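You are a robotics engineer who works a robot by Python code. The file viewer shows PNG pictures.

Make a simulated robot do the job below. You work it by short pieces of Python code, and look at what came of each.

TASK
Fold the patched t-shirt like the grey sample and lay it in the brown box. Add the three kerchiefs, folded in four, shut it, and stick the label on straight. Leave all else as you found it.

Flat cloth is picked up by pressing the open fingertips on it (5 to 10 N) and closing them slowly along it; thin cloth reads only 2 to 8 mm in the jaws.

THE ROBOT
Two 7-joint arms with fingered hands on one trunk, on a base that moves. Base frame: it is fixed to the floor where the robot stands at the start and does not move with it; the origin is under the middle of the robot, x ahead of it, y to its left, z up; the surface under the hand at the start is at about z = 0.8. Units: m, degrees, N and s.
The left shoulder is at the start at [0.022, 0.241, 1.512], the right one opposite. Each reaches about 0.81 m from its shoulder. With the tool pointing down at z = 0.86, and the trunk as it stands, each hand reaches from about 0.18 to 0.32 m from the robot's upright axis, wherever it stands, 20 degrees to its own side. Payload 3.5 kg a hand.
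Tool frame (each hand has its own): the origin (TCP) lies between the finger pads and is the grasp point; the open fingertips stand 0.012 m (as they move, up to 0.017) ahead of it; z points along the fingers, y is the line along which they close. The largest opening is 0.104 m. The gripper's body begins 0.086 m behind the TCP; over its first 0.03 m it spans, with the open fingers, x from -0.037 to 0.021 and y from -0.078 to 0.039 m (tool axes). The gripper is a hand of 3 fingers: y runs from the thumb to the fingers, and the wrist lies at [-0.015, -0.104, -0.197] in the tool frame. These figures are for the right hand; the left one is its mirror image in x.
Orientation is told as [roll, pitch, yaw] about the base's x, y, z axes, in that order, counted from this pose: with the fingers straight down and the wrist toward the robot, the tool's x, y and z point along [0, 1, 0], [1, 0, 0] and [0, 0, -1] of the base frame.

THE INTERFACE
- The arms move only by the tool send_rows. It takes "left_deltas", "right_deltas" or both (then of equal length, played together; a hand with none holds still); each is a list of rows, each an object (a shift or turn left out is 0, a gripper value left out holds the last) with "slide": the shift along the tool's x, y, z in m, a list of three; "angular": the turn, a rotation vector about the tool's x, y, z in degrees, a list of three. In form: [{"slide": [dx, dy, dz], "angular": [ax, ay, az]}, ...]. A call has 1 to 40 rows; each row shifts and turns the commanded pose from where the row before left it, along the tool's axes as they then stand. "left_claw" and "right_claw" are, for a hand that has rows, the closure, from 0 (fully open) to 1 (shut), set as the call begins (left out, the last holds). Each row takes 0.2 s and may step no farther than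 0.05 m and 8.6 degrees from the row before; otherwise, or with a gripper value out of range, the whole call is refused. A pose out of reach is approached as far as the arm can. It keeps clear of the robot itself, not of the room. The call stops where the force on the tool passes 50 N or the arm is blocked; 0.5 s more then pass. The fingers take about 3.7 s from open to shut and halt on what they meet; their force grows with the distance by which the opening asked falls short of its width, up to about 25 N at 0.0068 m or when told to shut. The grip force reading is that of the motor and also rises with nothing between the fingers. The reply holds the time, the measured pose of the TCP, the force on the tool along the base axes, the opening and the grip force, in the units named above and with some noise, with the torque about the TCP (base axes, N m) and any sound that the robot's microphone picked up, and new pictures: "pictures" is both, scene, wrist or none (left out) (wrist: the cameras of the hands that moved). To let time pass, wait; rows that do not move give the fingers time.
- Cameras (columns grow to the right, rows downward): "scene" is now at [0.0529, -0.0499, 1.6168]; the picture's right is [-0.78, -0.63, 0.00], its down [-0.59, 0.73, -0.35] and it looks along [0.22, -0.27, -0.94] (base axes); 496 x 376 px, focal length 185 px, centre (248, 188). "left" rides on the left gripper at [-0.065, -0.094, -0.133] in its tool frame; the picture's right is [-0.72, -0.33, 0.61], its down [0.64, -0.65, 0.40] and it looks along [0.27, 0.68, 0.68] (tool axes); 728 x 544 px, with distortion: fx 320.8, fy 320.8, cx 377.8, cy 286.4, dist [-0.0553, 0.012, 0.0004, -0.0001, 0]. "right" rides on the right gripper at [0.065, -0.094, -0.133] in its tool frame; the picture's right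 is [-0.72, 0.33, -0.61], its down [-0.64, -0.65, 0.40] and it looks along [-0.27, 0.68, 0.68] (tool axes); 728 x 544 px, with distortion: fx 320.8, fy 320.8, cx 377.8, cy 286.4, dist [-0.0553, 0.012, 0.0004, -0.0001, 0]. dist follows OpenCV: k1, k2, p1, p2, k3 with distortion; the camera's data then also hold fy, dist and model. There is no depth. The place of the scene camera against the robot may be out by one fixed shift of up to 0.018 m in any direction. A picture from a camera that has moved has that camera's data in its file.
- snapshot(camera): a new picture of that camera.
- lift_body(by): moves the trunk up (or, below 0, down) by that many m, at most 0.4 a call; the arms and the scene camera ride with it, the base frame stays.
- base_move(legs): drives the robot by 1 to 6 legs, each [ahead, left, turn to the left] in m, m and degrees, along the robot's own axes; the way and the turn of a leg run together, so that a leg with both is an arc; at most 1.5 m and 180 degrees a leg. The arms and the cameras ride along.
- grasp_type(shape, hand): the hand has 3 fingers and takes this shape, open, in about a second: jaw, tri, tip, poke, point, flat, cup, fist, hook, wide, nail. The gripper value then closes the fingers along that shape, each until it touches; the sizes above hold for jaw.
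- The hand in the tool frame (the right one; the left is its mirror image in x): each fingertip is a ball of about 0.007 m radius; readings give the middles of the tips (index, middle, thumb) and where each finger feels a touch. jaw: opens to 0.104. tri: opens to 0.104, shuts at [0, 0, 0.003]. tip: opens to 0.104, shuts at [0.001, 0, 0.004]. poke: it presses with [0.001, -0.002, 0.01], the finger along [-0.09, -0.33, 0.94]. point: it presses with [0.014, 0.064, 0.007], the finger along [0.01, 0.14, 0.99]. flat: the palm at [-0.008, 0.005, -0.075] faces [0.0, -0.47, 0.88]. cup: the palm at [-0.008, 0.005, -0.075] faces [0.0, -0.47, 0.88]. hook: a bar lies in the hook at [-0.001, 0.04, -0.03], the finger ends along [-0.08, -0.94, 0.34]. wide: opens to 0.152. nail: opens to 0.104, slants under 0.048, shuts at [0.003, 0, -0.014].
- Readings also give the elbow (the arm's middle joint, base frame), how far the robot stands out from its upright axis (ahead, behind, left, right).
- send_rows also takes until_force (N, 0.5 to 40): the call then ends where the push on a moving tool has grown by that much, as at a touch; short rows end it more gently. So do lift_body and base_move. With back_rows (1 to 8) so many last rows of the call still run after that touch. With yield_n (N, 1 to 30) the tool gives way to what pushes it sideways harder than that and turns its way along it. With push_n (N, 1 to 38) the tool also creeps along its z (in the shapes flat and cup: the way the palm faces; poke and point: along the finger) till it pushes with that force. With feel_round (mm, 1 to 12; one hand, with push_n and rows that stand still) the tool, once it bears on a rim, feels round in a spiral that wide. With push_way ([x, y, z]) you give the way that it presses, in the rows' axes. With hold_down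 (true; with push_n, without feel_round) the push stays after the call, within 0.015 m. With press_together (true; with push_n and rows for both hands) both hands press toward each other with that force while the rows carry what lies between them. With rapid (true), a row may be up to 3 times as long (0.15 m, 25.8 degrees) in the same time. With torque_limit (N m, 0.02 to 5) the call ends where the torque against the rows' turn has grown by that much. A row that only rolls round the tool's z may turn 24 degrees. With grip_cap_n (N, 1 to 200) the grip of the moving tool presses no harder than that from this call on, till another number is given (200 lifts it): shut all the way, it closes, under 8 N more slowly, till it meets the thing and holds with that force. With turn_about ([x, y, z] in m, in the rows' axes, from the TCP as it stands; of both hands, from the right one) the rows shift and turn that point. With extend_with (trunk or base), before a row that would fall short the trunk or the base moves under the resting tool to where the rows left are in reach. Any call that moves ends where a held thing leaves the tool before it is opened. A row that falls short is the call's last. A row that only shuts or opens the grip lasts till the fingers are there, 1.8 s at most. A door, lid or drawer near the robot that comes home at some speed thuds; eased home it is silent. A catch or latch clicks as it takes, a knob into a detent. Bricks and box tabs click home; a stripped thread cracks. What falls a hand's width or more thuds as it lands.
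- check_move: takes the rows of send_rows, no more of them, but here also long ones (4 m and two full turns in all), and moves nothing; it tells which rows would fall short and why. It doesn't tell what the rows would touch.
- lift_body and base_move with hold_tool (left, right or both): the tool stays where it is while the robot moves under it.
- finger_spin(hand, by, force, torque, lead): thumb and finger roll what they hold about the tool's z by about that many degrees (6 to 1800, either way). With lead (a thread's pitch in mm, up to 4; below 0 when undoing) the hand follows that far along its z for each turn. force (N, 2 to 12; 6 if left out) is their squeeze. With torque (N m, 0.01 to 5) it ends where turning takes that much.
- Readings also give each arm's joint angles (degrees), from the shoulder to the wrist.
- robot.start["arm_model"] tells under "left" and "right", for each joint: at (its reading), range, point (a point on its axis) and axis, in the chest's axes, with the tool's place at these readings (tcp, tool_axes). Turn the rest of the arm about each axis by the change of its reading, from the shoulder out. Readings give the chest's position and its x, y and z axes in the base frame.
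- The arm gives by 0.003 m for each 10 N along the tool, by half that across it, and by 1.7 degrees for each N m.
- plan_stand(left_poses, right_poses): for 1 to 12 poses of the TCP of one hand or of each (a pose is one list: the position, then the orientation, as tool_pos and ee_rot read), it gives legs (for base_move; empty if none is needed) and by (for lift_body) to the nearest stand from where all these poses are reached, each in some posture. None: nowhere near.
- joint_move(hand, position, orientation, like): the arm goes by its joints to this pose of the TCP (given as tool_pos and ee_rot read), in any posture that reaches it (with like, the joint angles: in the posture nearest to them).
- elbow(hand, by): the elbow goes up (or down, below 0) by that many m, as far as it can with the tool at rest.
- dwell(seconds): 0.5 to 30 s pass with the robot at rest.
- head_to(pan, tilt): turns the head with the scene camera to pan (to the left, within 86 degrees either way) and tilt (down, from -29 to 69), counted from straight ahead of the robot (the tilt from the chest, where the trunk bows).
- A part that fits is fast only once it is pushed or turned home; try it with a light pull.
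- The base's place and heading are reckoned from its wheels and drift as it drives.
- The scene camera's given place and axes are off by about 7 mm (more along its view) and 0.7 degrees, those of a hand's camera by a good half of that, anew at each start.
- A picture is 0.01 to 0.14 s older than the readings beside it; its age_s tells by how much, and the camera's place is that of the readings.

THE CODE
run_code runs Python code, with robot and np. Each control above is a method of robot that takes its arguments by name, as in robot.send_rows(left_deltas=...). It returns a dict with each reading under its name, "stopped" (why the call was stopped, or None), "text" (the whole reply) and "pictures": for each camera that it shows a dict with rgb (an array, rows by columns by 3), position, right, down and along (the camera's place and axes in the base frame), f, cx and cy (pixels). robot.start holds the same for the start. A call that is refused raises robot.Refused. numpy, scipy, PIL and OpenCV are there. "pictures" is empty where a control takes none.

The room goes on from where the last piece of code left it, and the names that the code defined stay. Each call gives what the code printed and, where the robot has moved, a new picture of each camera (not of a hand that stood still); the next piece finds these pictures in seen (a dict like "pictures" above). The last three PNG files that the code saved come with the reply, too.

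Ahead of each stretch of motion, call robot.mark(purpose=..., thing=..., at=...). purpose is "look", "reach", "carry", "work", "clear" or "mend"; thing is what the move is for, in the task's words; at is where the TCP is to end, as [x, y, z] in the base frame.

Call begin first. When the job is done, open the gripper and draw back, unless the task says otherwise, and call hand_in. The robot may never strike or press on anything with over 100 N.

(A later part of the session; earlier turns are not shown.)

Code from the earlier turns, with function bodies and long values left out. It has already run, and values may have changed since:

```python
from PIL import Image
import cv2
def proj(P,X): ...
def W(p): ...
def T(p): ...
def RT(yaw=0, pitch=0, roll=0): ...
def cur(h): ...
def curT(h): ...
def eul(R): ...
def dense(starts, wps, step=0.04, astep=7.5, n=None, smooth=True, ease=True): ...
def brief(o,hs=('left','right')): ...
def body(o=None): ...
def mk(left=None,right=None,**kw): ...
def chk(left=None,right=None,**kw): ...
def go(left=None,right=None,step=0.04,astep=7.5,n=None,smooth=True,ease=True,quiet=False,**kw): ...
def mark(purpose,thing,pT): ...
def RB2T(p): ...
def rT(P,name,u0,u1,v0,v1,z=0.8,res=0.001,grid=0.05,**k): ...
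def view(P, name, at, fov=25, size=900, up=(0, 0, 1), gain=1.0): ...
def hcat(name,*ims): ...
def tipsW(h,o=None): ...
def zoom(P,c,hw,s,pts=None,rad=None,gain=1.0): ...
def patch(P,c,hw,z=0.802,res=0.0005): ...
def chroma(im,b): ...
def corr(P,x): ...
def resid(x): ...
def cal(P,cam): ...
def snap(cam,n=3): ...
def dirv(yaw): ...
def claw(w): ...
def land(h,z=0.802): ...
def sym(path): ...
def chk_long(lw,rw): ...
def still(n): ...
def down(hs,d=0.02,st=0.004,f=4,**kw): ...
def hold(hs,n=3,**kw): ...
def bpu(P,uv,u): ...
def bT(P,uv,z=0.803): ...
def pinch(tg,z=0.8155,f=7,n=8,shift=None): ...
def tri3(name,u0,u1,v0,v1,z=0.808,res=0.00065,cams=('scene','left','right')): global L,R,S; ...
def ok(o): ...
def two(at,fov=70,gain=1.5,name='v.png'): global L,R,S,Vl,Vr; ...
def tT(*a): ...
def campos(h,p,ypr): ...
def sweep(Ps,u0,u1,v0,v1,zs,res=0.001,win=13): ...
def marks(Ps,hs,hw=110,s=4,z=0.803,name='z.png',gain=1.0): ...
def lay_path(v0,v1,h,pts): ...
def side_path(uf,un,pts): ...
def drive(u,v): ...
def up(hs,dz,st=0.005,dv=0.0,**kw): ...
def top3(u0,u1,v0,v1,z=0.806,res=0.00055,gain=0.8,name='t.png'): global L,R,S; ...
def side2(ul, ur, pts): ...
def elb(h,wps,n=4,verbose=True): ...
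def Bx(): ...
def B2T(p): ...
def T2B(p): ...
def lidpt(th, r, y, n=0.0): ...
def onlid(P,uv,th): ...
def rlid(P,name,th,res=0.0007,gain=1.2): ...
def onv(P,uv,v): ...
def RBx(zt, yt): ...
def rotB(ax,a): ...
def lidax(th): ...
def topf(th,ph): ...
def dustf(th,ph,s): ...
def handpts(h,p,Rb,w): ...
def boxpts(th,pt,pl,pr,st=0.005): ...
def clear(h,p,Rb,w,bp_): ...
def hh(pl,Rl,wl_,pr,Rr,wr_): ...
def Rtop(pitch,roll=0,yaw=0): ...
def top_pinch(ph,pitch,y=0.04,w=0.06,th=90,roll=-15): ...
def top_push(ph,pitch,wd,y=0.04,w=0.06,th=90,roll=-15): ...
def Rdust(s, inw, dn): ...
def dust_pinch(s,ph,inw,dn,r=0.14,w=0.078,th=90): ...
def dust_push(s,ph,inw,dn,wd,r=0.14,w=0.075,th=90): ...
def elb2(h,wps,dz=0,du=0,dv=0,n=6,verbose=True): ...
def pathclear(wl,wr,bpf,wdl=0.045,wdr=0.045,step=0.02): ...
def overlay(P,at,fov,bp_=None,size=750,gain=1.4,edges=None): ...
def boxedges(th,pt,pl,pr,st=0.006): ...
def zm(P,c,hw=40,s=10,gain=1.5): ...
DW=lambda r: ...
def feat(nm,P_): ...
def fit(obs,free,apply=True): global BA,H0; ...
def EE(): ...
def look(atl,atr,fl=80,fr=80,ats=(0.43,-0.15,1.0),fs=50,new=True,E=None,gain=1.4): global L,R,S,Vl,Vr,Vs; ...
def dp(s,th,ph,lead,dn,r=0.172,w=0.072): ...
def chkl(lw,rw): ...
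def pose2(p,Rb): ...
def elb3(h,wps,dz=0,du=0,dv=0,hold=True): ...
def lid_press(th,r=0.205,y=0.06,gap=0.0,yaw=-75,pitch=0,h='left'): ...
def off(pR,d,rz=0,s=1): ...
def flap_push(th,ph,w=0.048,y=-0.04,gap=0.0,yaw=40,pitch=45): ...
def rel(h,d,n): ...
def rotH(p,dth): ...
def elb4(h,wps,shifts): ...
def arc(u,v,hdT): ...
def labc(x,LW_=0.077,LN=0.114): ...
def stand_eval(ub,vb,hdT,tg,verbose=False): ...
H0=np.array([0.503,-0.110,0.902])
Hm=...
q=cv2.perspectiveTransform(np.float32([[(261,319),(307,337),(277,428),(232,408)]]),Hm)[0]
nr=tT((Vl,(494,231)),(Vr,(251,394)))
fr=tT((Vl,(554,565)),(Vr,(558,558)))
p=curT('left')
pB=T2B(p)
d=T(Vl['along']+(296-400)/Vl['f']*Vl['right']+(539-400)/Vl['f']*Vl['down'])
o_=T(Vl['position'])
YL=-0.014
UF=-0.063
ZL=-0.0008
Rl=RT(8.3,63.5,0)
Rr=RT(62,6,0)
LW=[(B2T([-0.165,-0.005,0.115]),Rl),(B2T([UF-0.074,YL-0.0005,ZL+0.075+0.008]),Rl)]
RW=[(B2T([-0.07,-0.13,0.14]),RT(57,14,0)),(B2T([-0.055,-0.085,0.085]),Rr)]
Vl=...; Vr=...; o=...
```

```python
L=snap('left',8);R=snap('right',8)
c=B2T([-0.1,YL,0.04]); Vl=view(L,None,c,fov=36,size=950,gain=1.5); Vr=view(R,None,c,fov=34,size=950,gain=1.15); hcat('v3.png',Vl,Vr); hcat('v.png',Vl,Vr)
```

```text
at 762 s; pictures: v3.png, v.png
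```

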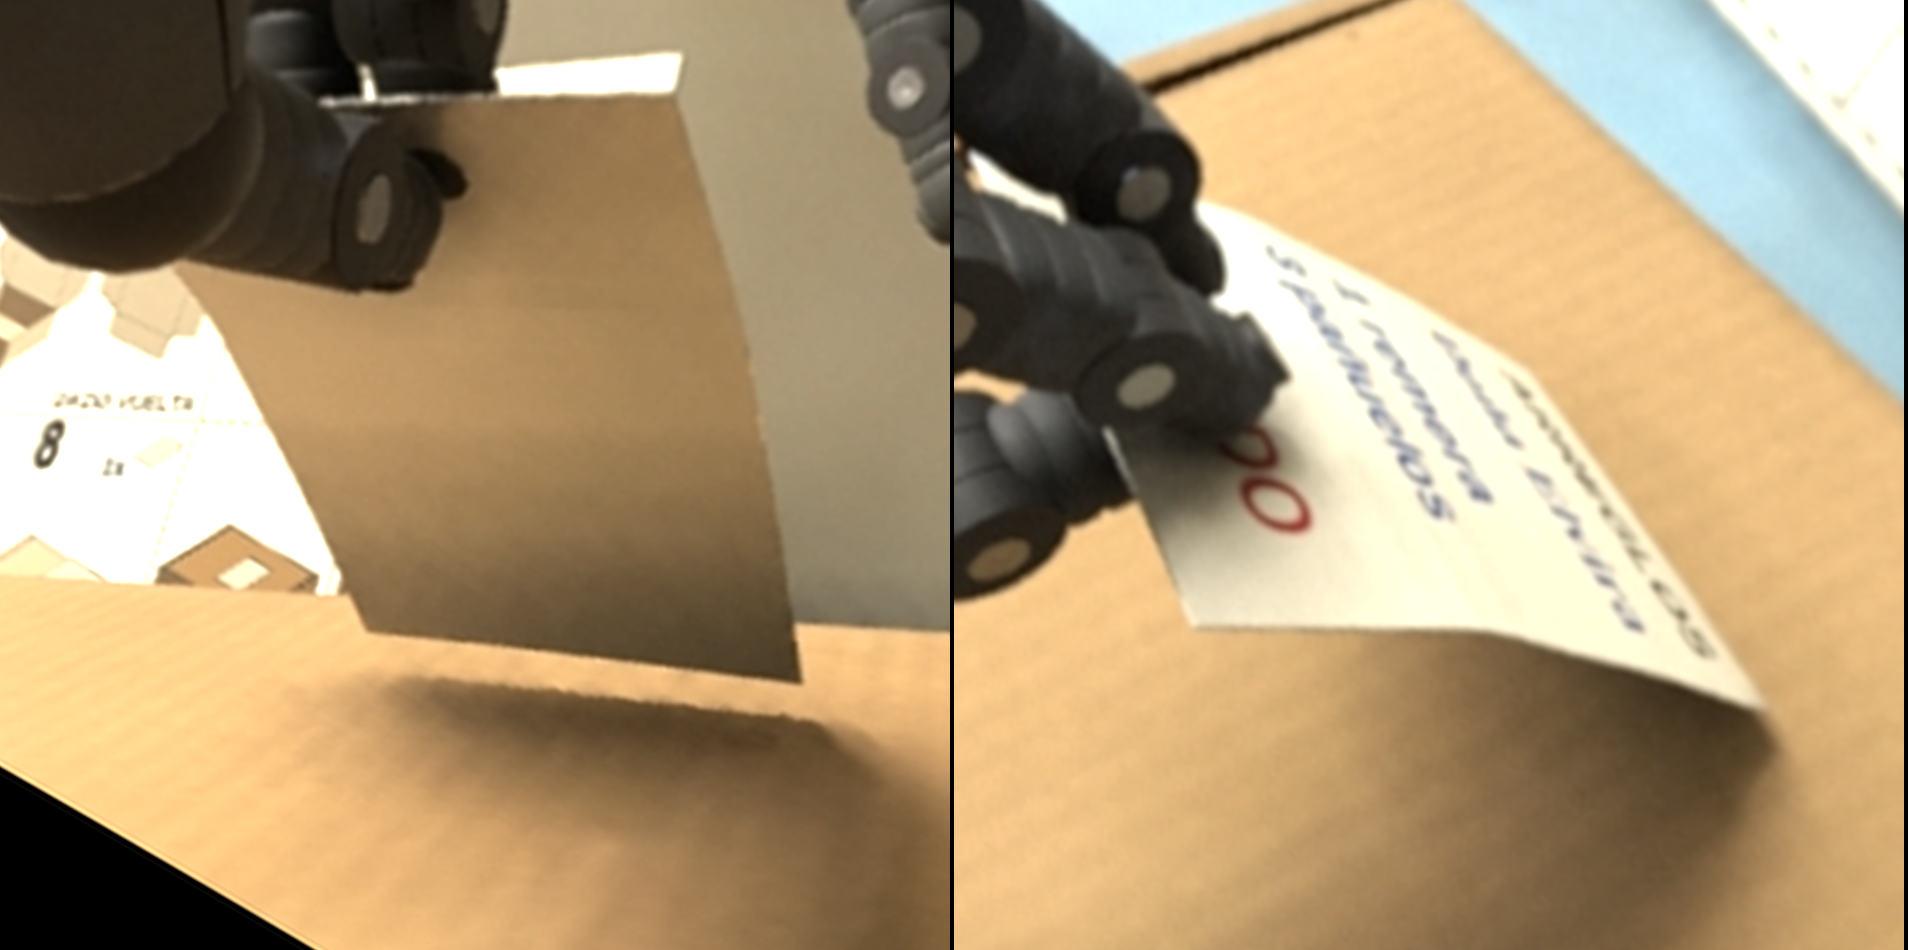

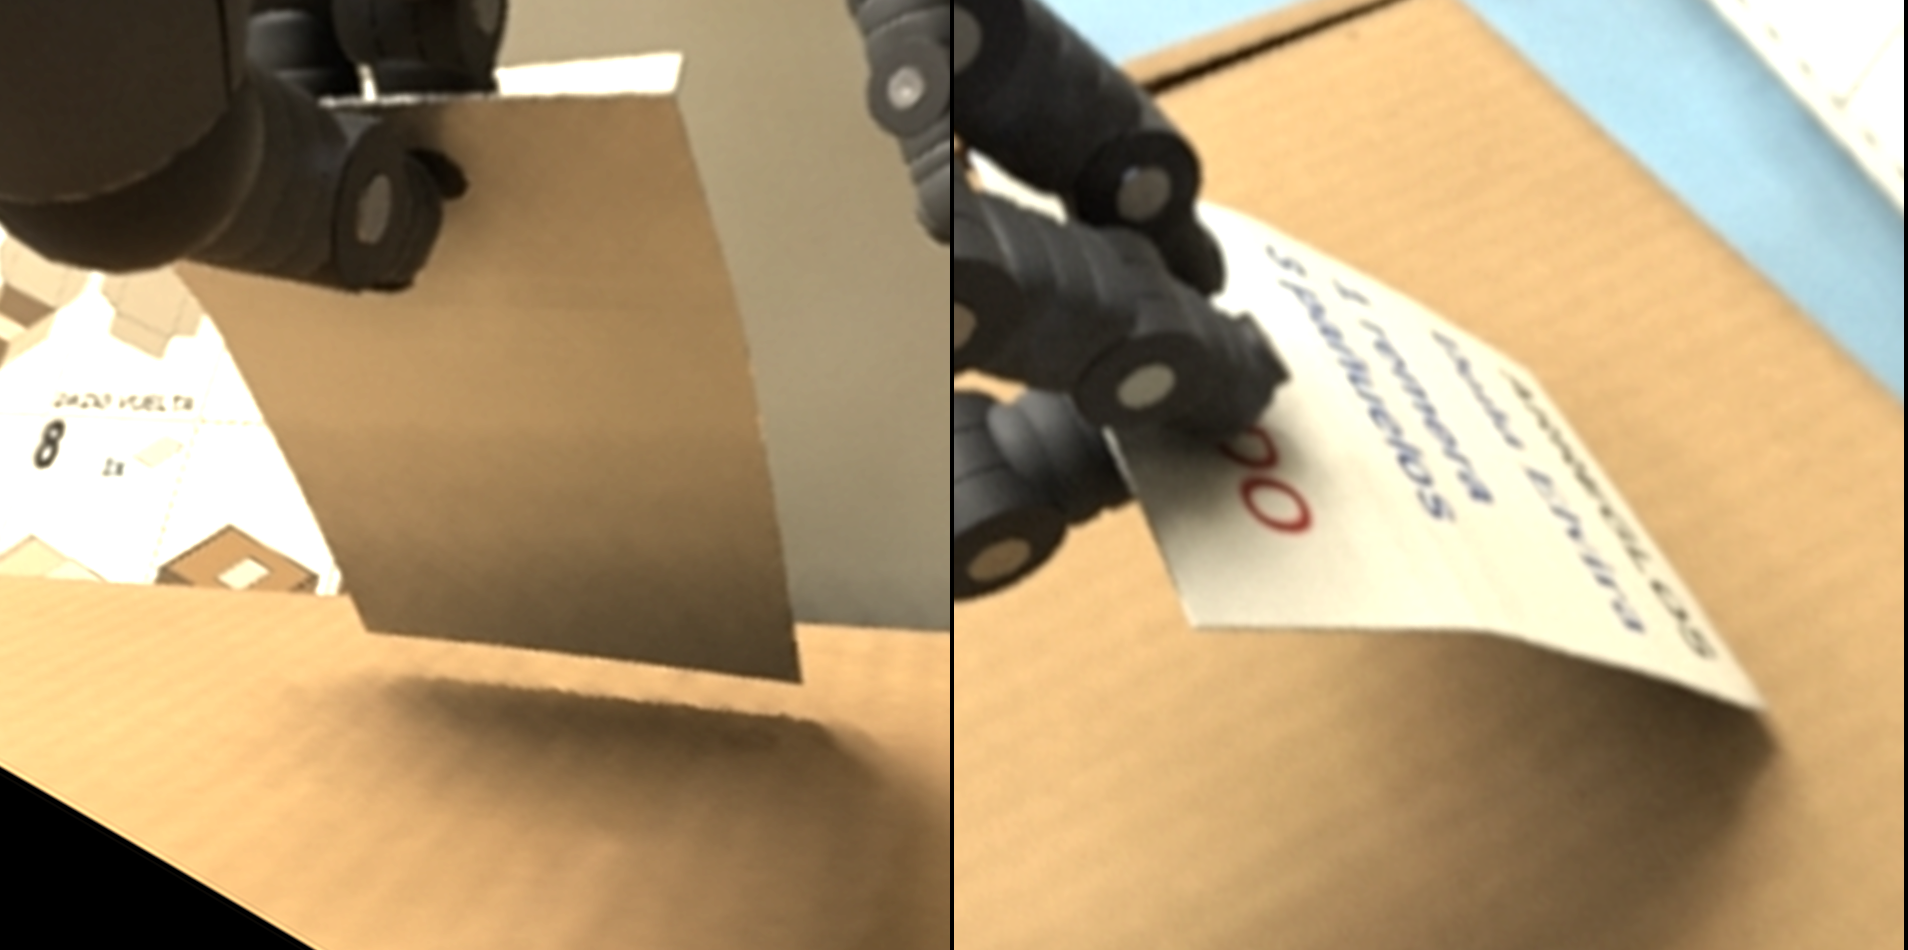

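```python
import inspect
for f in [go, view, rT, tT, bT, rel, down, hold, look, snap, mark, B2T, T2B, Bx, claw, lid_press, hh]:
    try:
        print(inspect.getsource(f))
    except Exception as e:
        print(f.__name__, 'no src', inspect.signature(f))
print(Rl, Rr)
print(curT('left'), curT('right'))
print(type(Vl), Vl.keys() if isinstance(Vl,dict) else '')
```

```text
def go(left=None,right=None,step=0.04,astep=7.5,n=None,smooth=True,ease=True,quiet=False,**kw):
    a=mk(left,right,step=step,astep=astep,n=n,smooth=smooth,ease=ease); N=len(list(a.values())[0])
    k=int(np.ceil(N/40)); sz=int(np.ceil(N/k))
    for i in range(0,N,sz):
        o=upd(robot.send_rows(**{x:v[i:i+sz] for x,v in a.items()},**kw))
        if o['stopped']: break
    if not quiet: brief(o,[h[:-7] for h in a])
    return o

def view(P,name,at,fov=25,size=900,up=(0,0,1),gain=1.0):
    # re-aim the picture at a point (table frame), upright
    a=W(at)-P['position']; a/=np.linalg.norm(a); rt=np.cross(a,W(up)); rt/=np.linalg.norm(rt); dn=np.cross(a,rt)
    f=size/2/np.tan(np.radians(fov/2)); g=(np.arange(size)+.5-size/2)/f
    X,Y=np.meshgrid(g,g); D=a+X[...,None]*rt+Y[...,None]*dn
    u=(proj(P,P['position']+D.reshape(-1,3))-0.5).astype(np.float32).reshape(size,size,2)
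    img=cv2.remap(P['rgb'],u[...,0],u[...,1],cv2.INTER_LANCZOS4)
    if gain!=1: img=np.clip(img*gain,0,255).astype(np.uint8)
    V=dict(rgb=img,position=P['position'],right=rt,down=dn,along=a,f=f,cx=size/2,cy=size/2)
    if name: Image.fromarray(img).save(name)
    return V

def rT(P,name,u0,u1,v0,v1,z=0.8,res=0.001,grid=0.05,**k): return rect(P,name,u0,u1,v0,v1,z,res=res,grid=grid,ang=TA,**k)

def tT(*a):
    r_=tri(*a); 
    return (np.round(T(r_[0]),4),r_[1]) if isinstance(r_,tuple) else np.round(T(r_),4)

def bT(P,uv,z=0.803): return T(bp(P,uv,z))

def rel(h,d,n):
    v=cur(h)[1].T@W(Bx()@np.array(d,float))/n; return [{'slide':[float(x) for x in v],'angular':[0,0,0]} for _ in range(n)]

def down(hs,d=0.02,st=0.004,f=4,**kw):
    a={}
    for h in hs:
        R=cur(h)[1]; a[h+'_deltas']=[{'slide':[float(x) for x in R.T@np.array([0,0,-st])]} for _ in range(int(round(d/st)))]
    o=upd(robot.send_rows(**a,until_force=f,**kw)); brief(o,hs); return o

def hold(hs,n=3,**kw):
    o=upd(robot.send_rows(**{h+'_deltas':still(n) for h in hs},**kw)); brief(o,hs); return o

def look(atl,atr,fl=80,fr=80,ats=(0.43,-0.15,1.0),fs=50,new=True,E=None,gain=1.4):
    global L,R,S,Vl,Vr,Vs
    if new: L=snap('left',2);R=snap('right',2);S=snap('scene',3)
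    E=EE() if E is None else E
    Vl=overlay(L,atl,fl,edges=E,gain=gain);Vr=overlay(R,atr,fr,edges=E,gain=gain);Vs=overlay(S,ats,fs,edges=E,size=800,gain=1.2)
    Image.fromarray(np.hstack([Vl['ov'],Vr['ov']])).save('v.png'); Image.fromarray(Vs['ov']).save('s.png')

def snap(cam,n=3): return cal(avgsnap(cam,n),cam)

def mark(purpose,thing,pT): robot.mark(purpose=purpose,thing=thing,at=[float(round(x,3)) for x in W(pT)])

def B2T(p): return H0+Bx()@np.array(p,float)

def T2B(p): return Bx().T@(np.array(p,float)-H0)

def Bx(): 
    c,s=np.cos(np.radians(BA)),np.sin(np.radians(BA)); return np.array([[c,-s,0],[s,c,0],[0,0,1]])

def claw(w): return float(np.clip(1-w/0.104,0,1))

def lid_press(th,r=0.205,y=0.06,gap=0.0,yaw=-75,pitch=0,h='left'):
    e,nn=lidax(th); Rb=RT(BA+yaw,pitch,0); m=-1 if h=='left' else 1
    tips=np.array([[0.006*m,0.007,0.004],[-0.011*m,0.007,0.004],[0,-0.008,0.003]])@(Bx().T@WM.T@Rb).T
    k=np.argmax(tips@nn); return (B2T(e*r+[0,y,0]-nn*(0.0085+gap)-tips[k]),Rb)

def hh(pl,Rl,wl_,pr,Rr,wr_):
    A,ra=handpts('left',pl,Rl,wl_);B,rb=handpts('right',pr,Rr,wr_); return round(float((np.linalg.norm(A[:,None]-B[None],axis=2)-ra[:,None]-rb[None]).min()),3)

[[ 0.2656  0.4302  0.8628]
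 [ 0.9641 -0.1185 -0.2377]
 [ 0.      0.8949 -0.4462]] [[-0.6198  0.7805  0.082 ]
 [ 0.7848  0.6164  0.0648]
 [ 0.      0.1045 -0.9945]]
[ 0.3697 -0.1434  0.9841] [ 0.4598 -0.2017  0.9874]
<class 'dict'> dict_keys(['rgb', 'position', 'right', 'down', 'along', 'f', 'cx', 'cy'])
at 762 s; pictures: none, as the robot has not moved
```

```python
for nm,a,b in [('nearR',(676,95),(238,627)),('farR',(803,684),(813,712)),('farL',(367,631),(575,368))]:
    r_=tT((Vl,np.array(a,float)),(Vr,np.array(b,float)))
    p=r_[0] if isinstance(r_,tuple) else r_
    print(nm,r_,np.round(T2B(p),4))
Image.fromarray(np.hstack([Vl['rgb'],Vr['rgb']])).save('v.png')
S=snap('scene',3)
view(S,'s.png',B2T([-0.12,0,0.03]),fov=40,size=900,gain=1.2);
```

```text
nearR (array([ 0.3632, -0.1808,  0.9862]), [array([-5.1, -3.1]), array([3.9, 4.8])]) [-0.1483 -0.0507  0.0842]
farR (array([ 0.4457, -0.1745,  0.9073]), [array([-3.4, -1.5]), array([2. , 3.3])]) [-0.0657 -0.0559  0.0053]
farL (array([ 0.4432, -0.097 ,  0.9087]), [array([-2.5, -1.5]), array([1.8, 2.3])]) [-0.0574  0.0212  0.0067]
at 762 s; pictures: v.png, s.png
```

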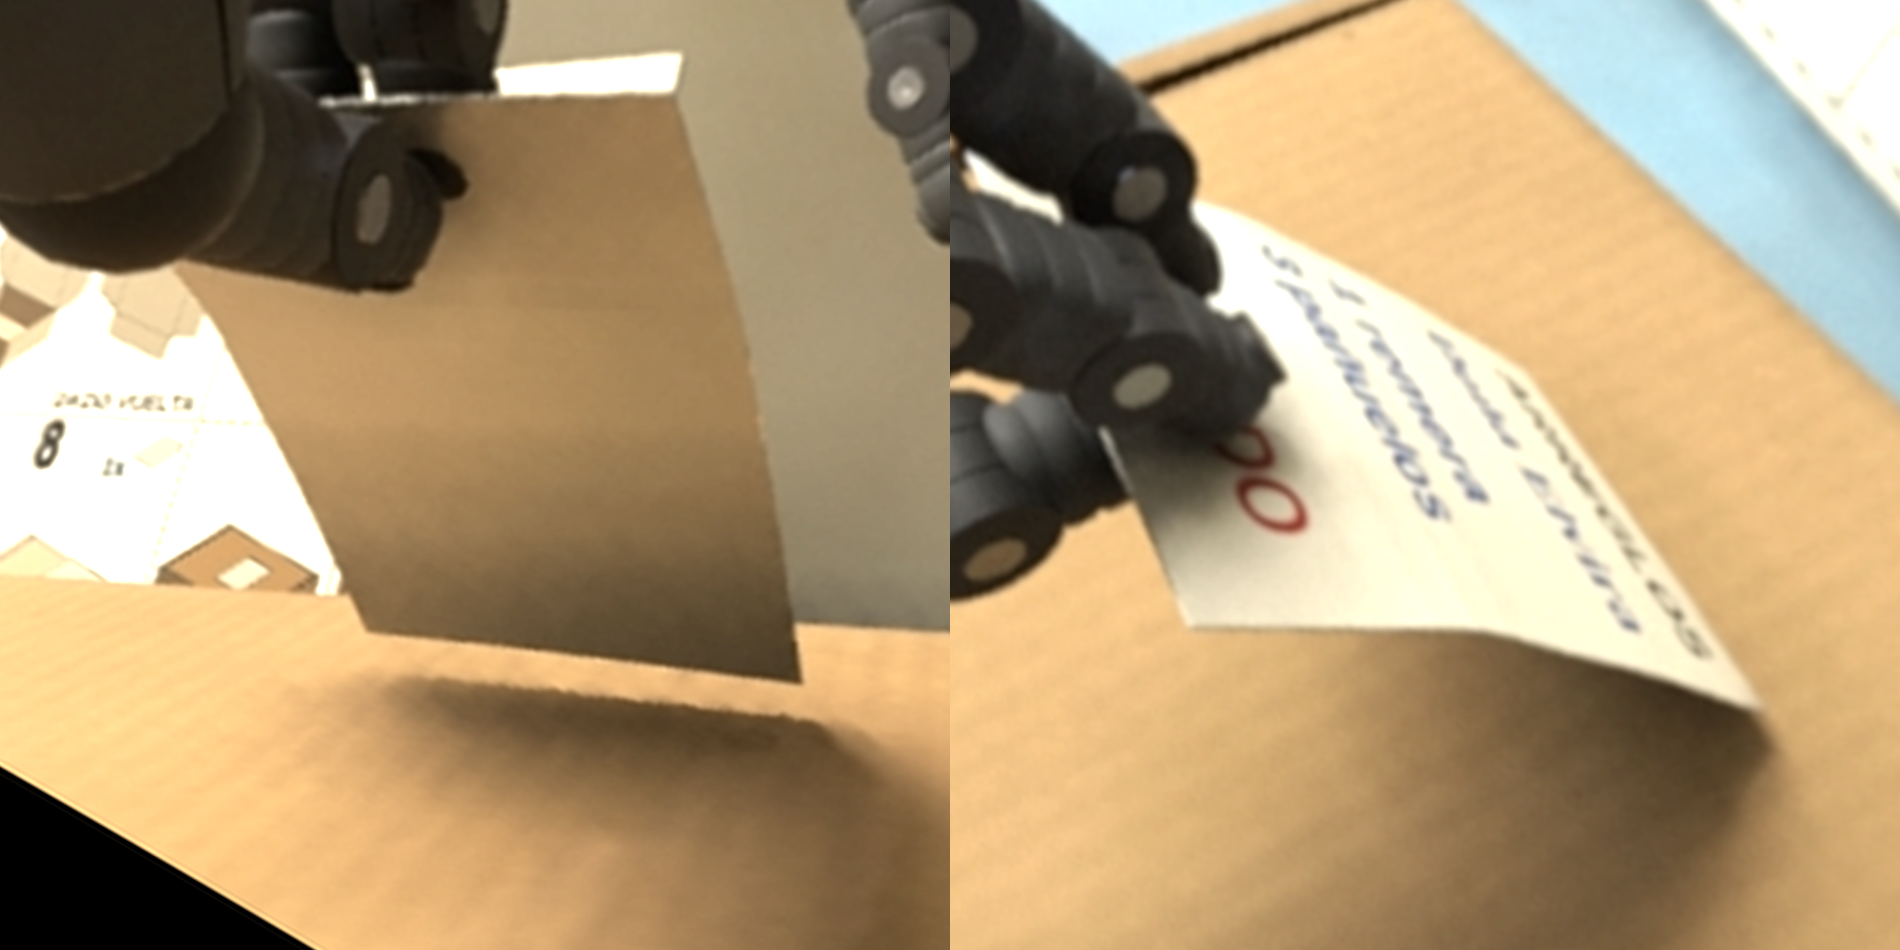

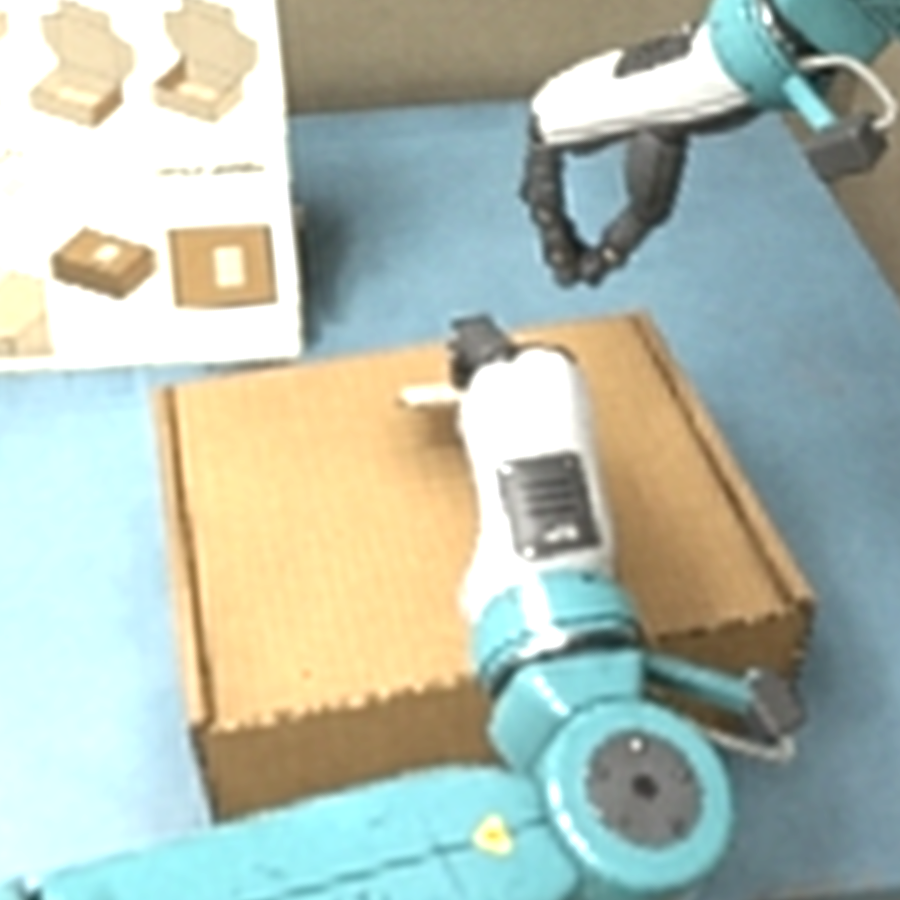

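```python
def ray(V,uv): 
    d=V['along']+(uv[0]-V['cx'])/V['f']*V['right']+(uv[1]-V['cy'])/V['f']*V['down']; return d/np.linalg.norm(d)
def toB(d): return Bx().T@T(d)
from scipy.ndimage import map_coordinates, gaussian_filter
def refine(V,a,b,w=10,n=30):
    g=gaussian_filter(V['rgb'].astype(float),(1.5,1.5,0)); a=np.array(a,float);b=np.array(b,float)
    t=(b-a)/np.linalg.norm(b-a); nn=np.array([-t[1],t[0]]); s=np.arange(-w,w+.01,.25); pts=[]
    for k in np.linspace(0.05,0.95,n):
        c=a+(b-a)*k; q=c+s[:,None]*nn
        pr=np.stack([map_coordinates(g[...,i],[q[:,1]-.5,q[:,0]-.5],order=1) for i in range(3)],1)
        d=np.linalg.norm(np.gradient(pr,axis=0),axis=1); d=gaussian_filter(d,3); pts.append(q[np.argmax(d)])
    pts=np.array(pts); 
    for _ in range(2):
        m=pts.mean(0); u_,s_,vt=np.linalg.svd(pts-m); r=(pts-m)@vt[1]; pts=pts[np.abs(r)<max(2*r.std(),0.6)]
    return m-vt[0]*100,m+vt[0]*100,r.std()
def nrm(V,a,b,**k):
    p,q,e=refine(V,a,b,**k); n_=np.cross(toB(ray(V,p)),toB(ray(V,q))); return n_/np.linalg.norm(n_),e
N=[nrm(Vl,(370,631),(800,684)),nrm(Vl,(505,70),(678,54),w=7),nrm(Vl,(505,99),(672,95),w=7),nrm(Vr,(585,385),(805,700)),nrm(Vr,(165,470),(236,622),w=7)]
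for n_,e in N: print(np.round(n_,4),round(e,2))
for idx in [(0,3),(0,1,2),(3,4),(0,1,2,3,4)]:
    A=np.array([N[i][0] for i in idx]); w_=np.linalg.svd(A)[2][-1]; w_=w_/w_[1]; print(idx,'cw deg',np.degrees(np.arctan(w_[0])).round(2),'left-up deg',np.degrees(np.arctan(w_[2])).round(2),np.round(A@w_,4))
Ne=[nrm(Vl,(690,160),(798,670),w=25),nrm(Vr,(245,628),(500,630))]
# box edges in the right & scene camera
rT(R,'r.png',0.2,0.6,-0.36,0.1,z=0.901,res=0.0005,gain=1.1); rT(S,'s.png',0.2,0.6,-0.36,0.1,z=0.901,res=0.0005,gain=1.1);
```

```text
[-0.2463  0.0438 -0.9682] 0.65
[ 0.1804 -0.0308 -0.9831] 0.26
[ 0.1426  0.0296 -0.9893] 0.48
[-0.8939  0.087  -0.4398] 6.11
[-0.9869  0.0995 -0.127 ] 1.83
(0, 3) cw deg 4.9 left-up deg 1.34 [ 0. -0.]
(0, 1, 2) cw deg 6.9 left-up deg 1.02 [-0.0031 -0.0264  0.0293]
(3, 4) cw deg 5.83 left-up deg -0.55 [-0.  0.]
(0, 1, 2, 3, 4) cw deg 5.48 left-up deg 0.93 [ 0.0044 -0.0295  0.0272 -0.006   0.0027]
at 762 s; pictures: r.png, s.png
```

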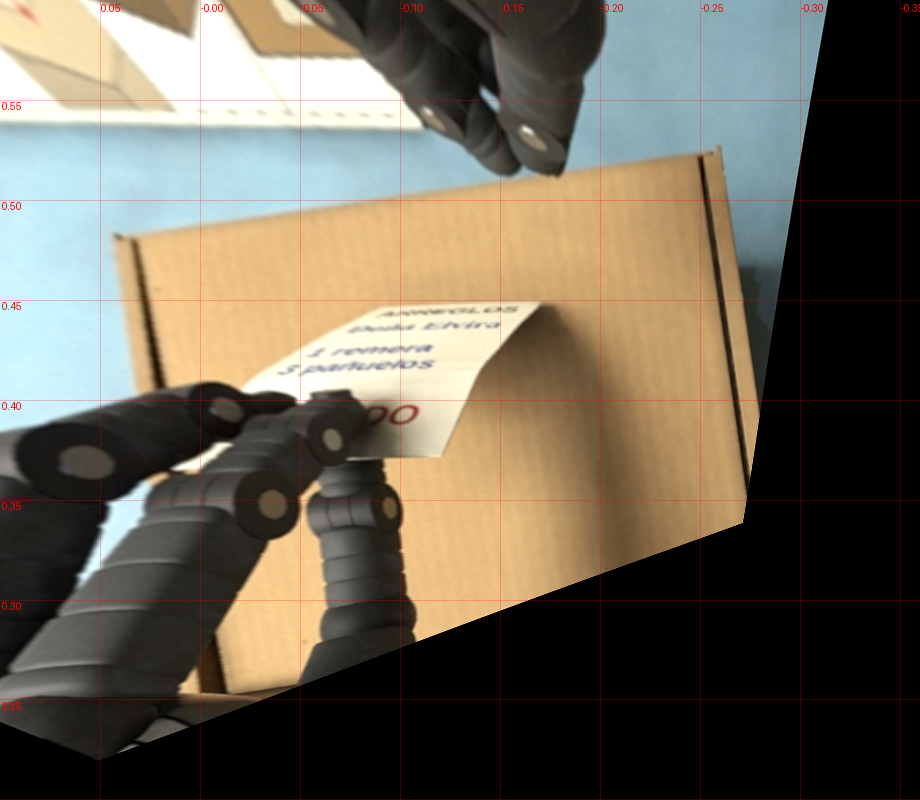

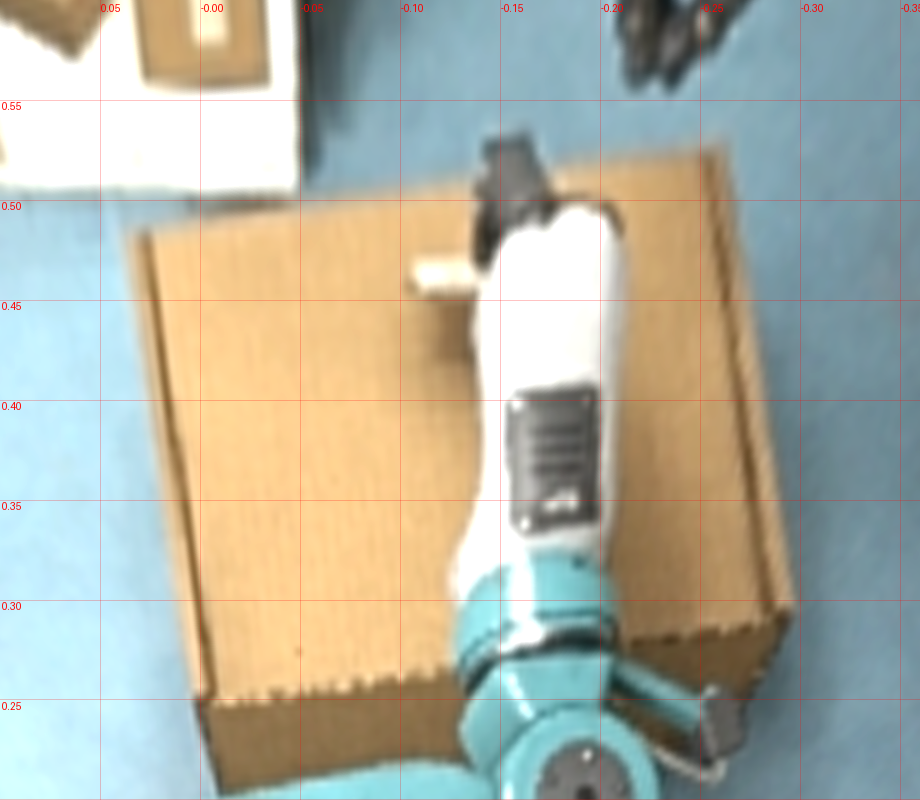

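```python
Rl=RT(8.3+5.7,63.5,0)
pl=B2T([-0.138,-0.0186,0.080])
print(hh(pl,Rl,0,curT('right'),cur('right')[1],0))
mark('carry','label',pl)
o=go([(pl,Rl)],None,n=5,left_claw=1,grip_cap_n=9)
L=snap('left',3);R=snap('right',3);S=snap('scene',3)
Vl=view(L,None,B2T([-0.10,-0.014,0.04]),fov=50,size=950,gain=1.4);Vr=view(R,None,B2T([-0.10,-0.014,0.04]),fov=50,size=950,gain=1.1)
Image.fromarray(np.hstack([Vl['rgb'],Vr['rgb']])).save('v.png')
def topB(P,name,z=0.0,u0=-0.27,u1=0.03,y0=-0.17,y1=0.17,res=0.0004,gain=1.1,lab=True):
    us=np.arange(u1,u0,-res)-res/2; ys=np.arange(y1,y0,-res)-res/2
    Y,U=np.meshgrid(ys,us); Pb=np.stack([U,Y,np.full_like(U,z)],-1).reshape(-1,3)
    Pw=(H0+Pb@Bx().T)@np.array([W(e) for e in np.eye(3)])
    uv=(proj(P,Pw)-0.5).astype(np.float32).reshape(len(us),len(ys),2)
    img=np.clip(cv2.remap(P['rgb'],uv[...,0],uv[...,1],cv2.INTER_LANCZOS4)*float(gain),0,255).astype(np.uint8).copy()
    px=lambda u,y:(int(round((y1-y)/res)),int(round((u1-u)/res)))
    raw=img.copy()
    if lab:
        for u in np.arange(-0.25,0.03,0.05): cv2.line(img,px(u,y1),px(u,y0),(255,0,0),1); cv2.putText(img,'%.2f'%u,(2,px(u,0)[1]-2),0,0.4,(255,0,0))
        for y in np.arange(-0.15,0.16,0.05): cv2.line(img,px(u1,y),px(u0,y),(255,0,0),1); cv2.putText(img,'%.2f'%y,(px(0,y)[0]+2,12),0,0.4,(255,0,0))
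        cv2.rectangle(img,px(UF,YL+0.0385),px(UF-0.114,YL-0.0385),(0,160,0),1)
        img=((img.astype(float)+raw)/2).astype(np.uint8)
    if name: Image.fromarray(img).save(name)
    return img,raw
topB(R,'r.png',z=0.003);
```

```text
0.076
t=763.2 stopped=None
 left T=[ 0.3685 -0.1472  0.9819] ypr=[14.1 63.6 -0.2] F=[ 1.1  0.2 -2. ] w=0.0000 gf=9.1 q=[ 47 -12 -84  62 -60 -88  99]
 left_touch: [[-0.0063, -0.0008, 0.0028], [0.0115, 0.0002, 0.0031], [-0.0013, -0.001, 0.0034]] | left joints allow a turn about the tool's z of: [190.0, -10.0] | stops so far: 1
at 763 s; pictures: scene, left, v.png, r.png
```

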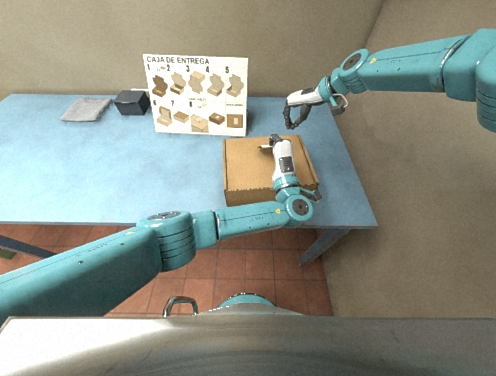

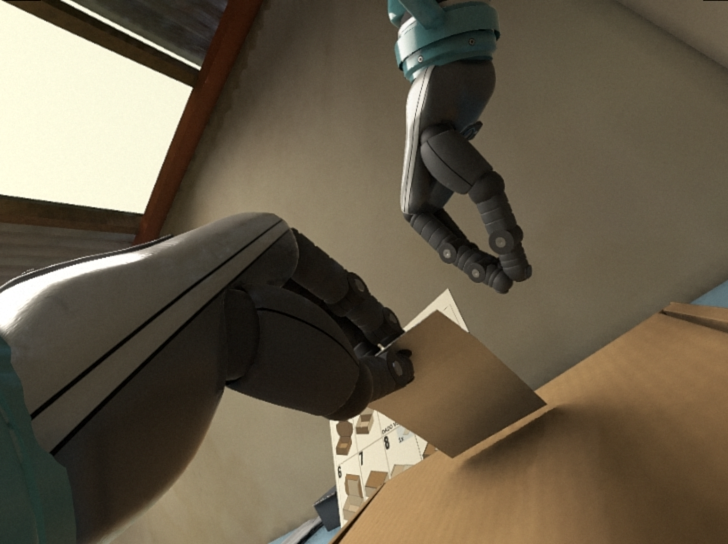

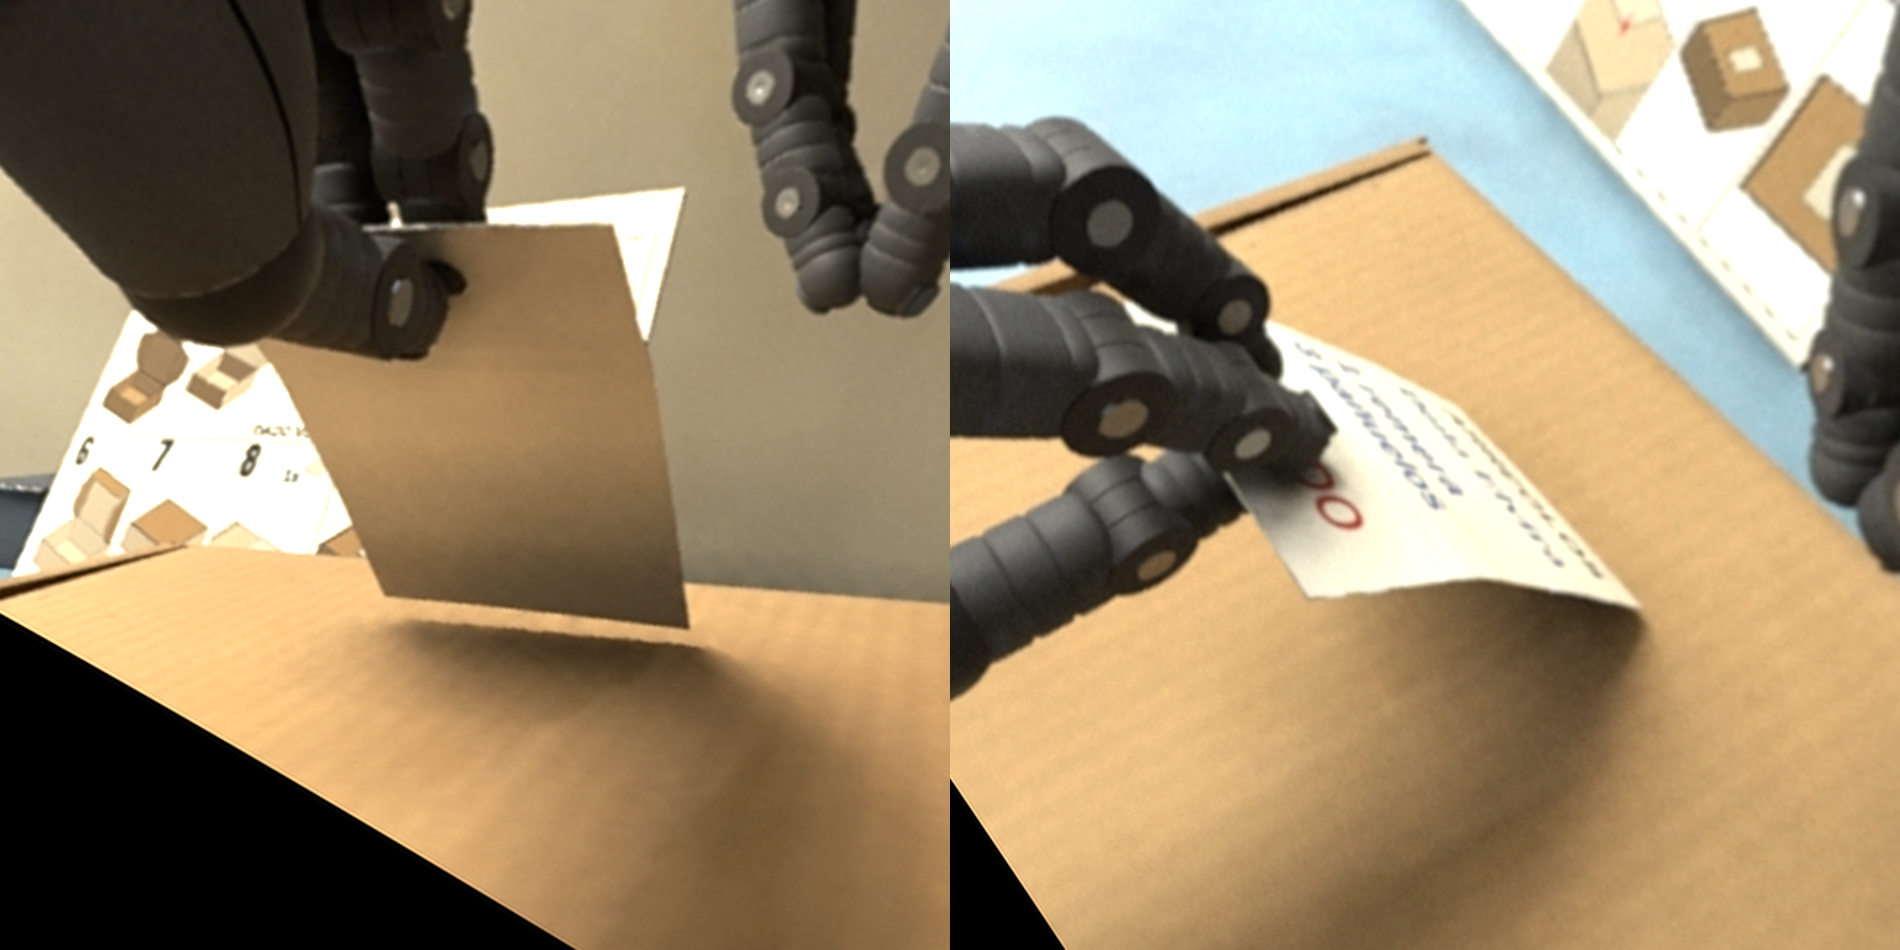

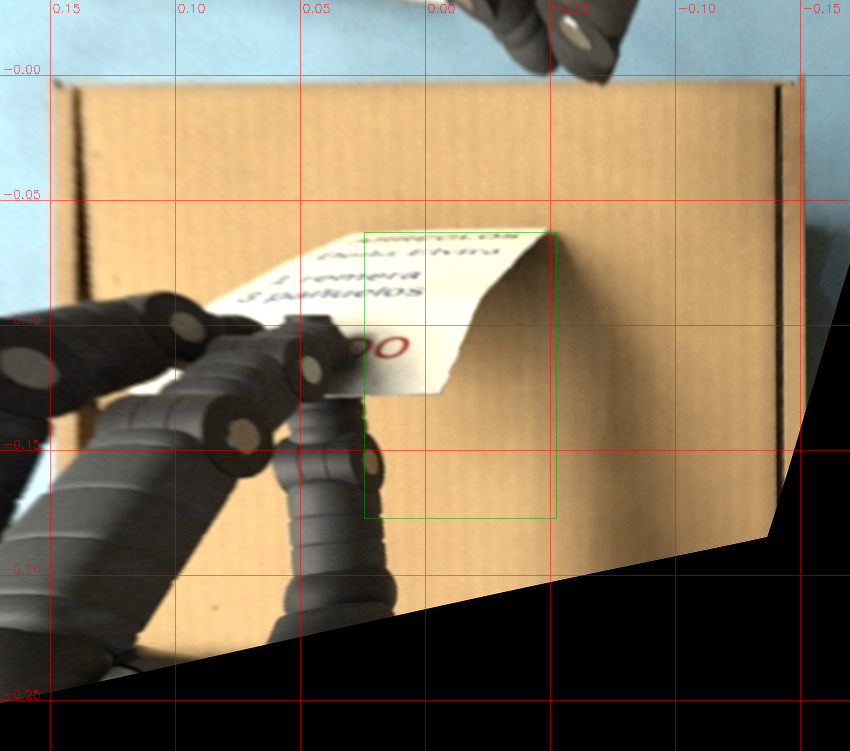

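```python
Rl=RT(13.5,63.5,0)
yT=-0.0195
wps=[(B2T([-0.1385,yT,0.074]),Rl),(B2T([-0.147,yT,0.062]),Rl),(B2T([-0.154,yT,0.048]),Rl),(B2T([-0.1595,yT,0.033]),Rl)]
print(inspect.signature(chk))
pr=B2T([-0.078,YL,0.010])
print('hh',hh(wps[-1][0],Rl,0,pr,Rr,0))
mark('carry','label',wps[-1][0])
o=go(wps,None,n=12,left_claw=1,grip_cap_n=9,until_force=6)
L=snap('left',3);R=snap('right',3);S=snap('scene',3)
Vl=view(L,None,B2T([-0.11,-0.014,0.015]),fov=50,size=950,gain=1.5);Vr=view(R,None,B2T([-0.11,-0.014,0.015]),fov=50,size=950,gain=1.0)
Image.fromarray(np.hstack([Vl['rgb'],Vr['rgb']])).save('v.png')
topB(R,'r.png',z=-0.0005,gain=1.0);
```

```text
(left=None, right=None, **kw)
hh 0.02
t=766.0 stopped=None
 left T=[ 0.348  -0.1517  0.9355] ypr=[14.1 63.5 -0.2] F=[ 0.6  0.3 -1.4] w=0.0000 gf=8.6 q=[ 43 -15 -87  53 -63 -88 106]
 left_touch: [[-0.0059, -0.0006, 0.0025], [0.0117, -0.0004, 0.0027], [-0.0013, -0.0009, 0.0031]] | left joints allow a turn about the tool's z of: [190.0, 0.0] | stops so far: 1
at 766 s; pictures: scene, left, v.png, r.png
```

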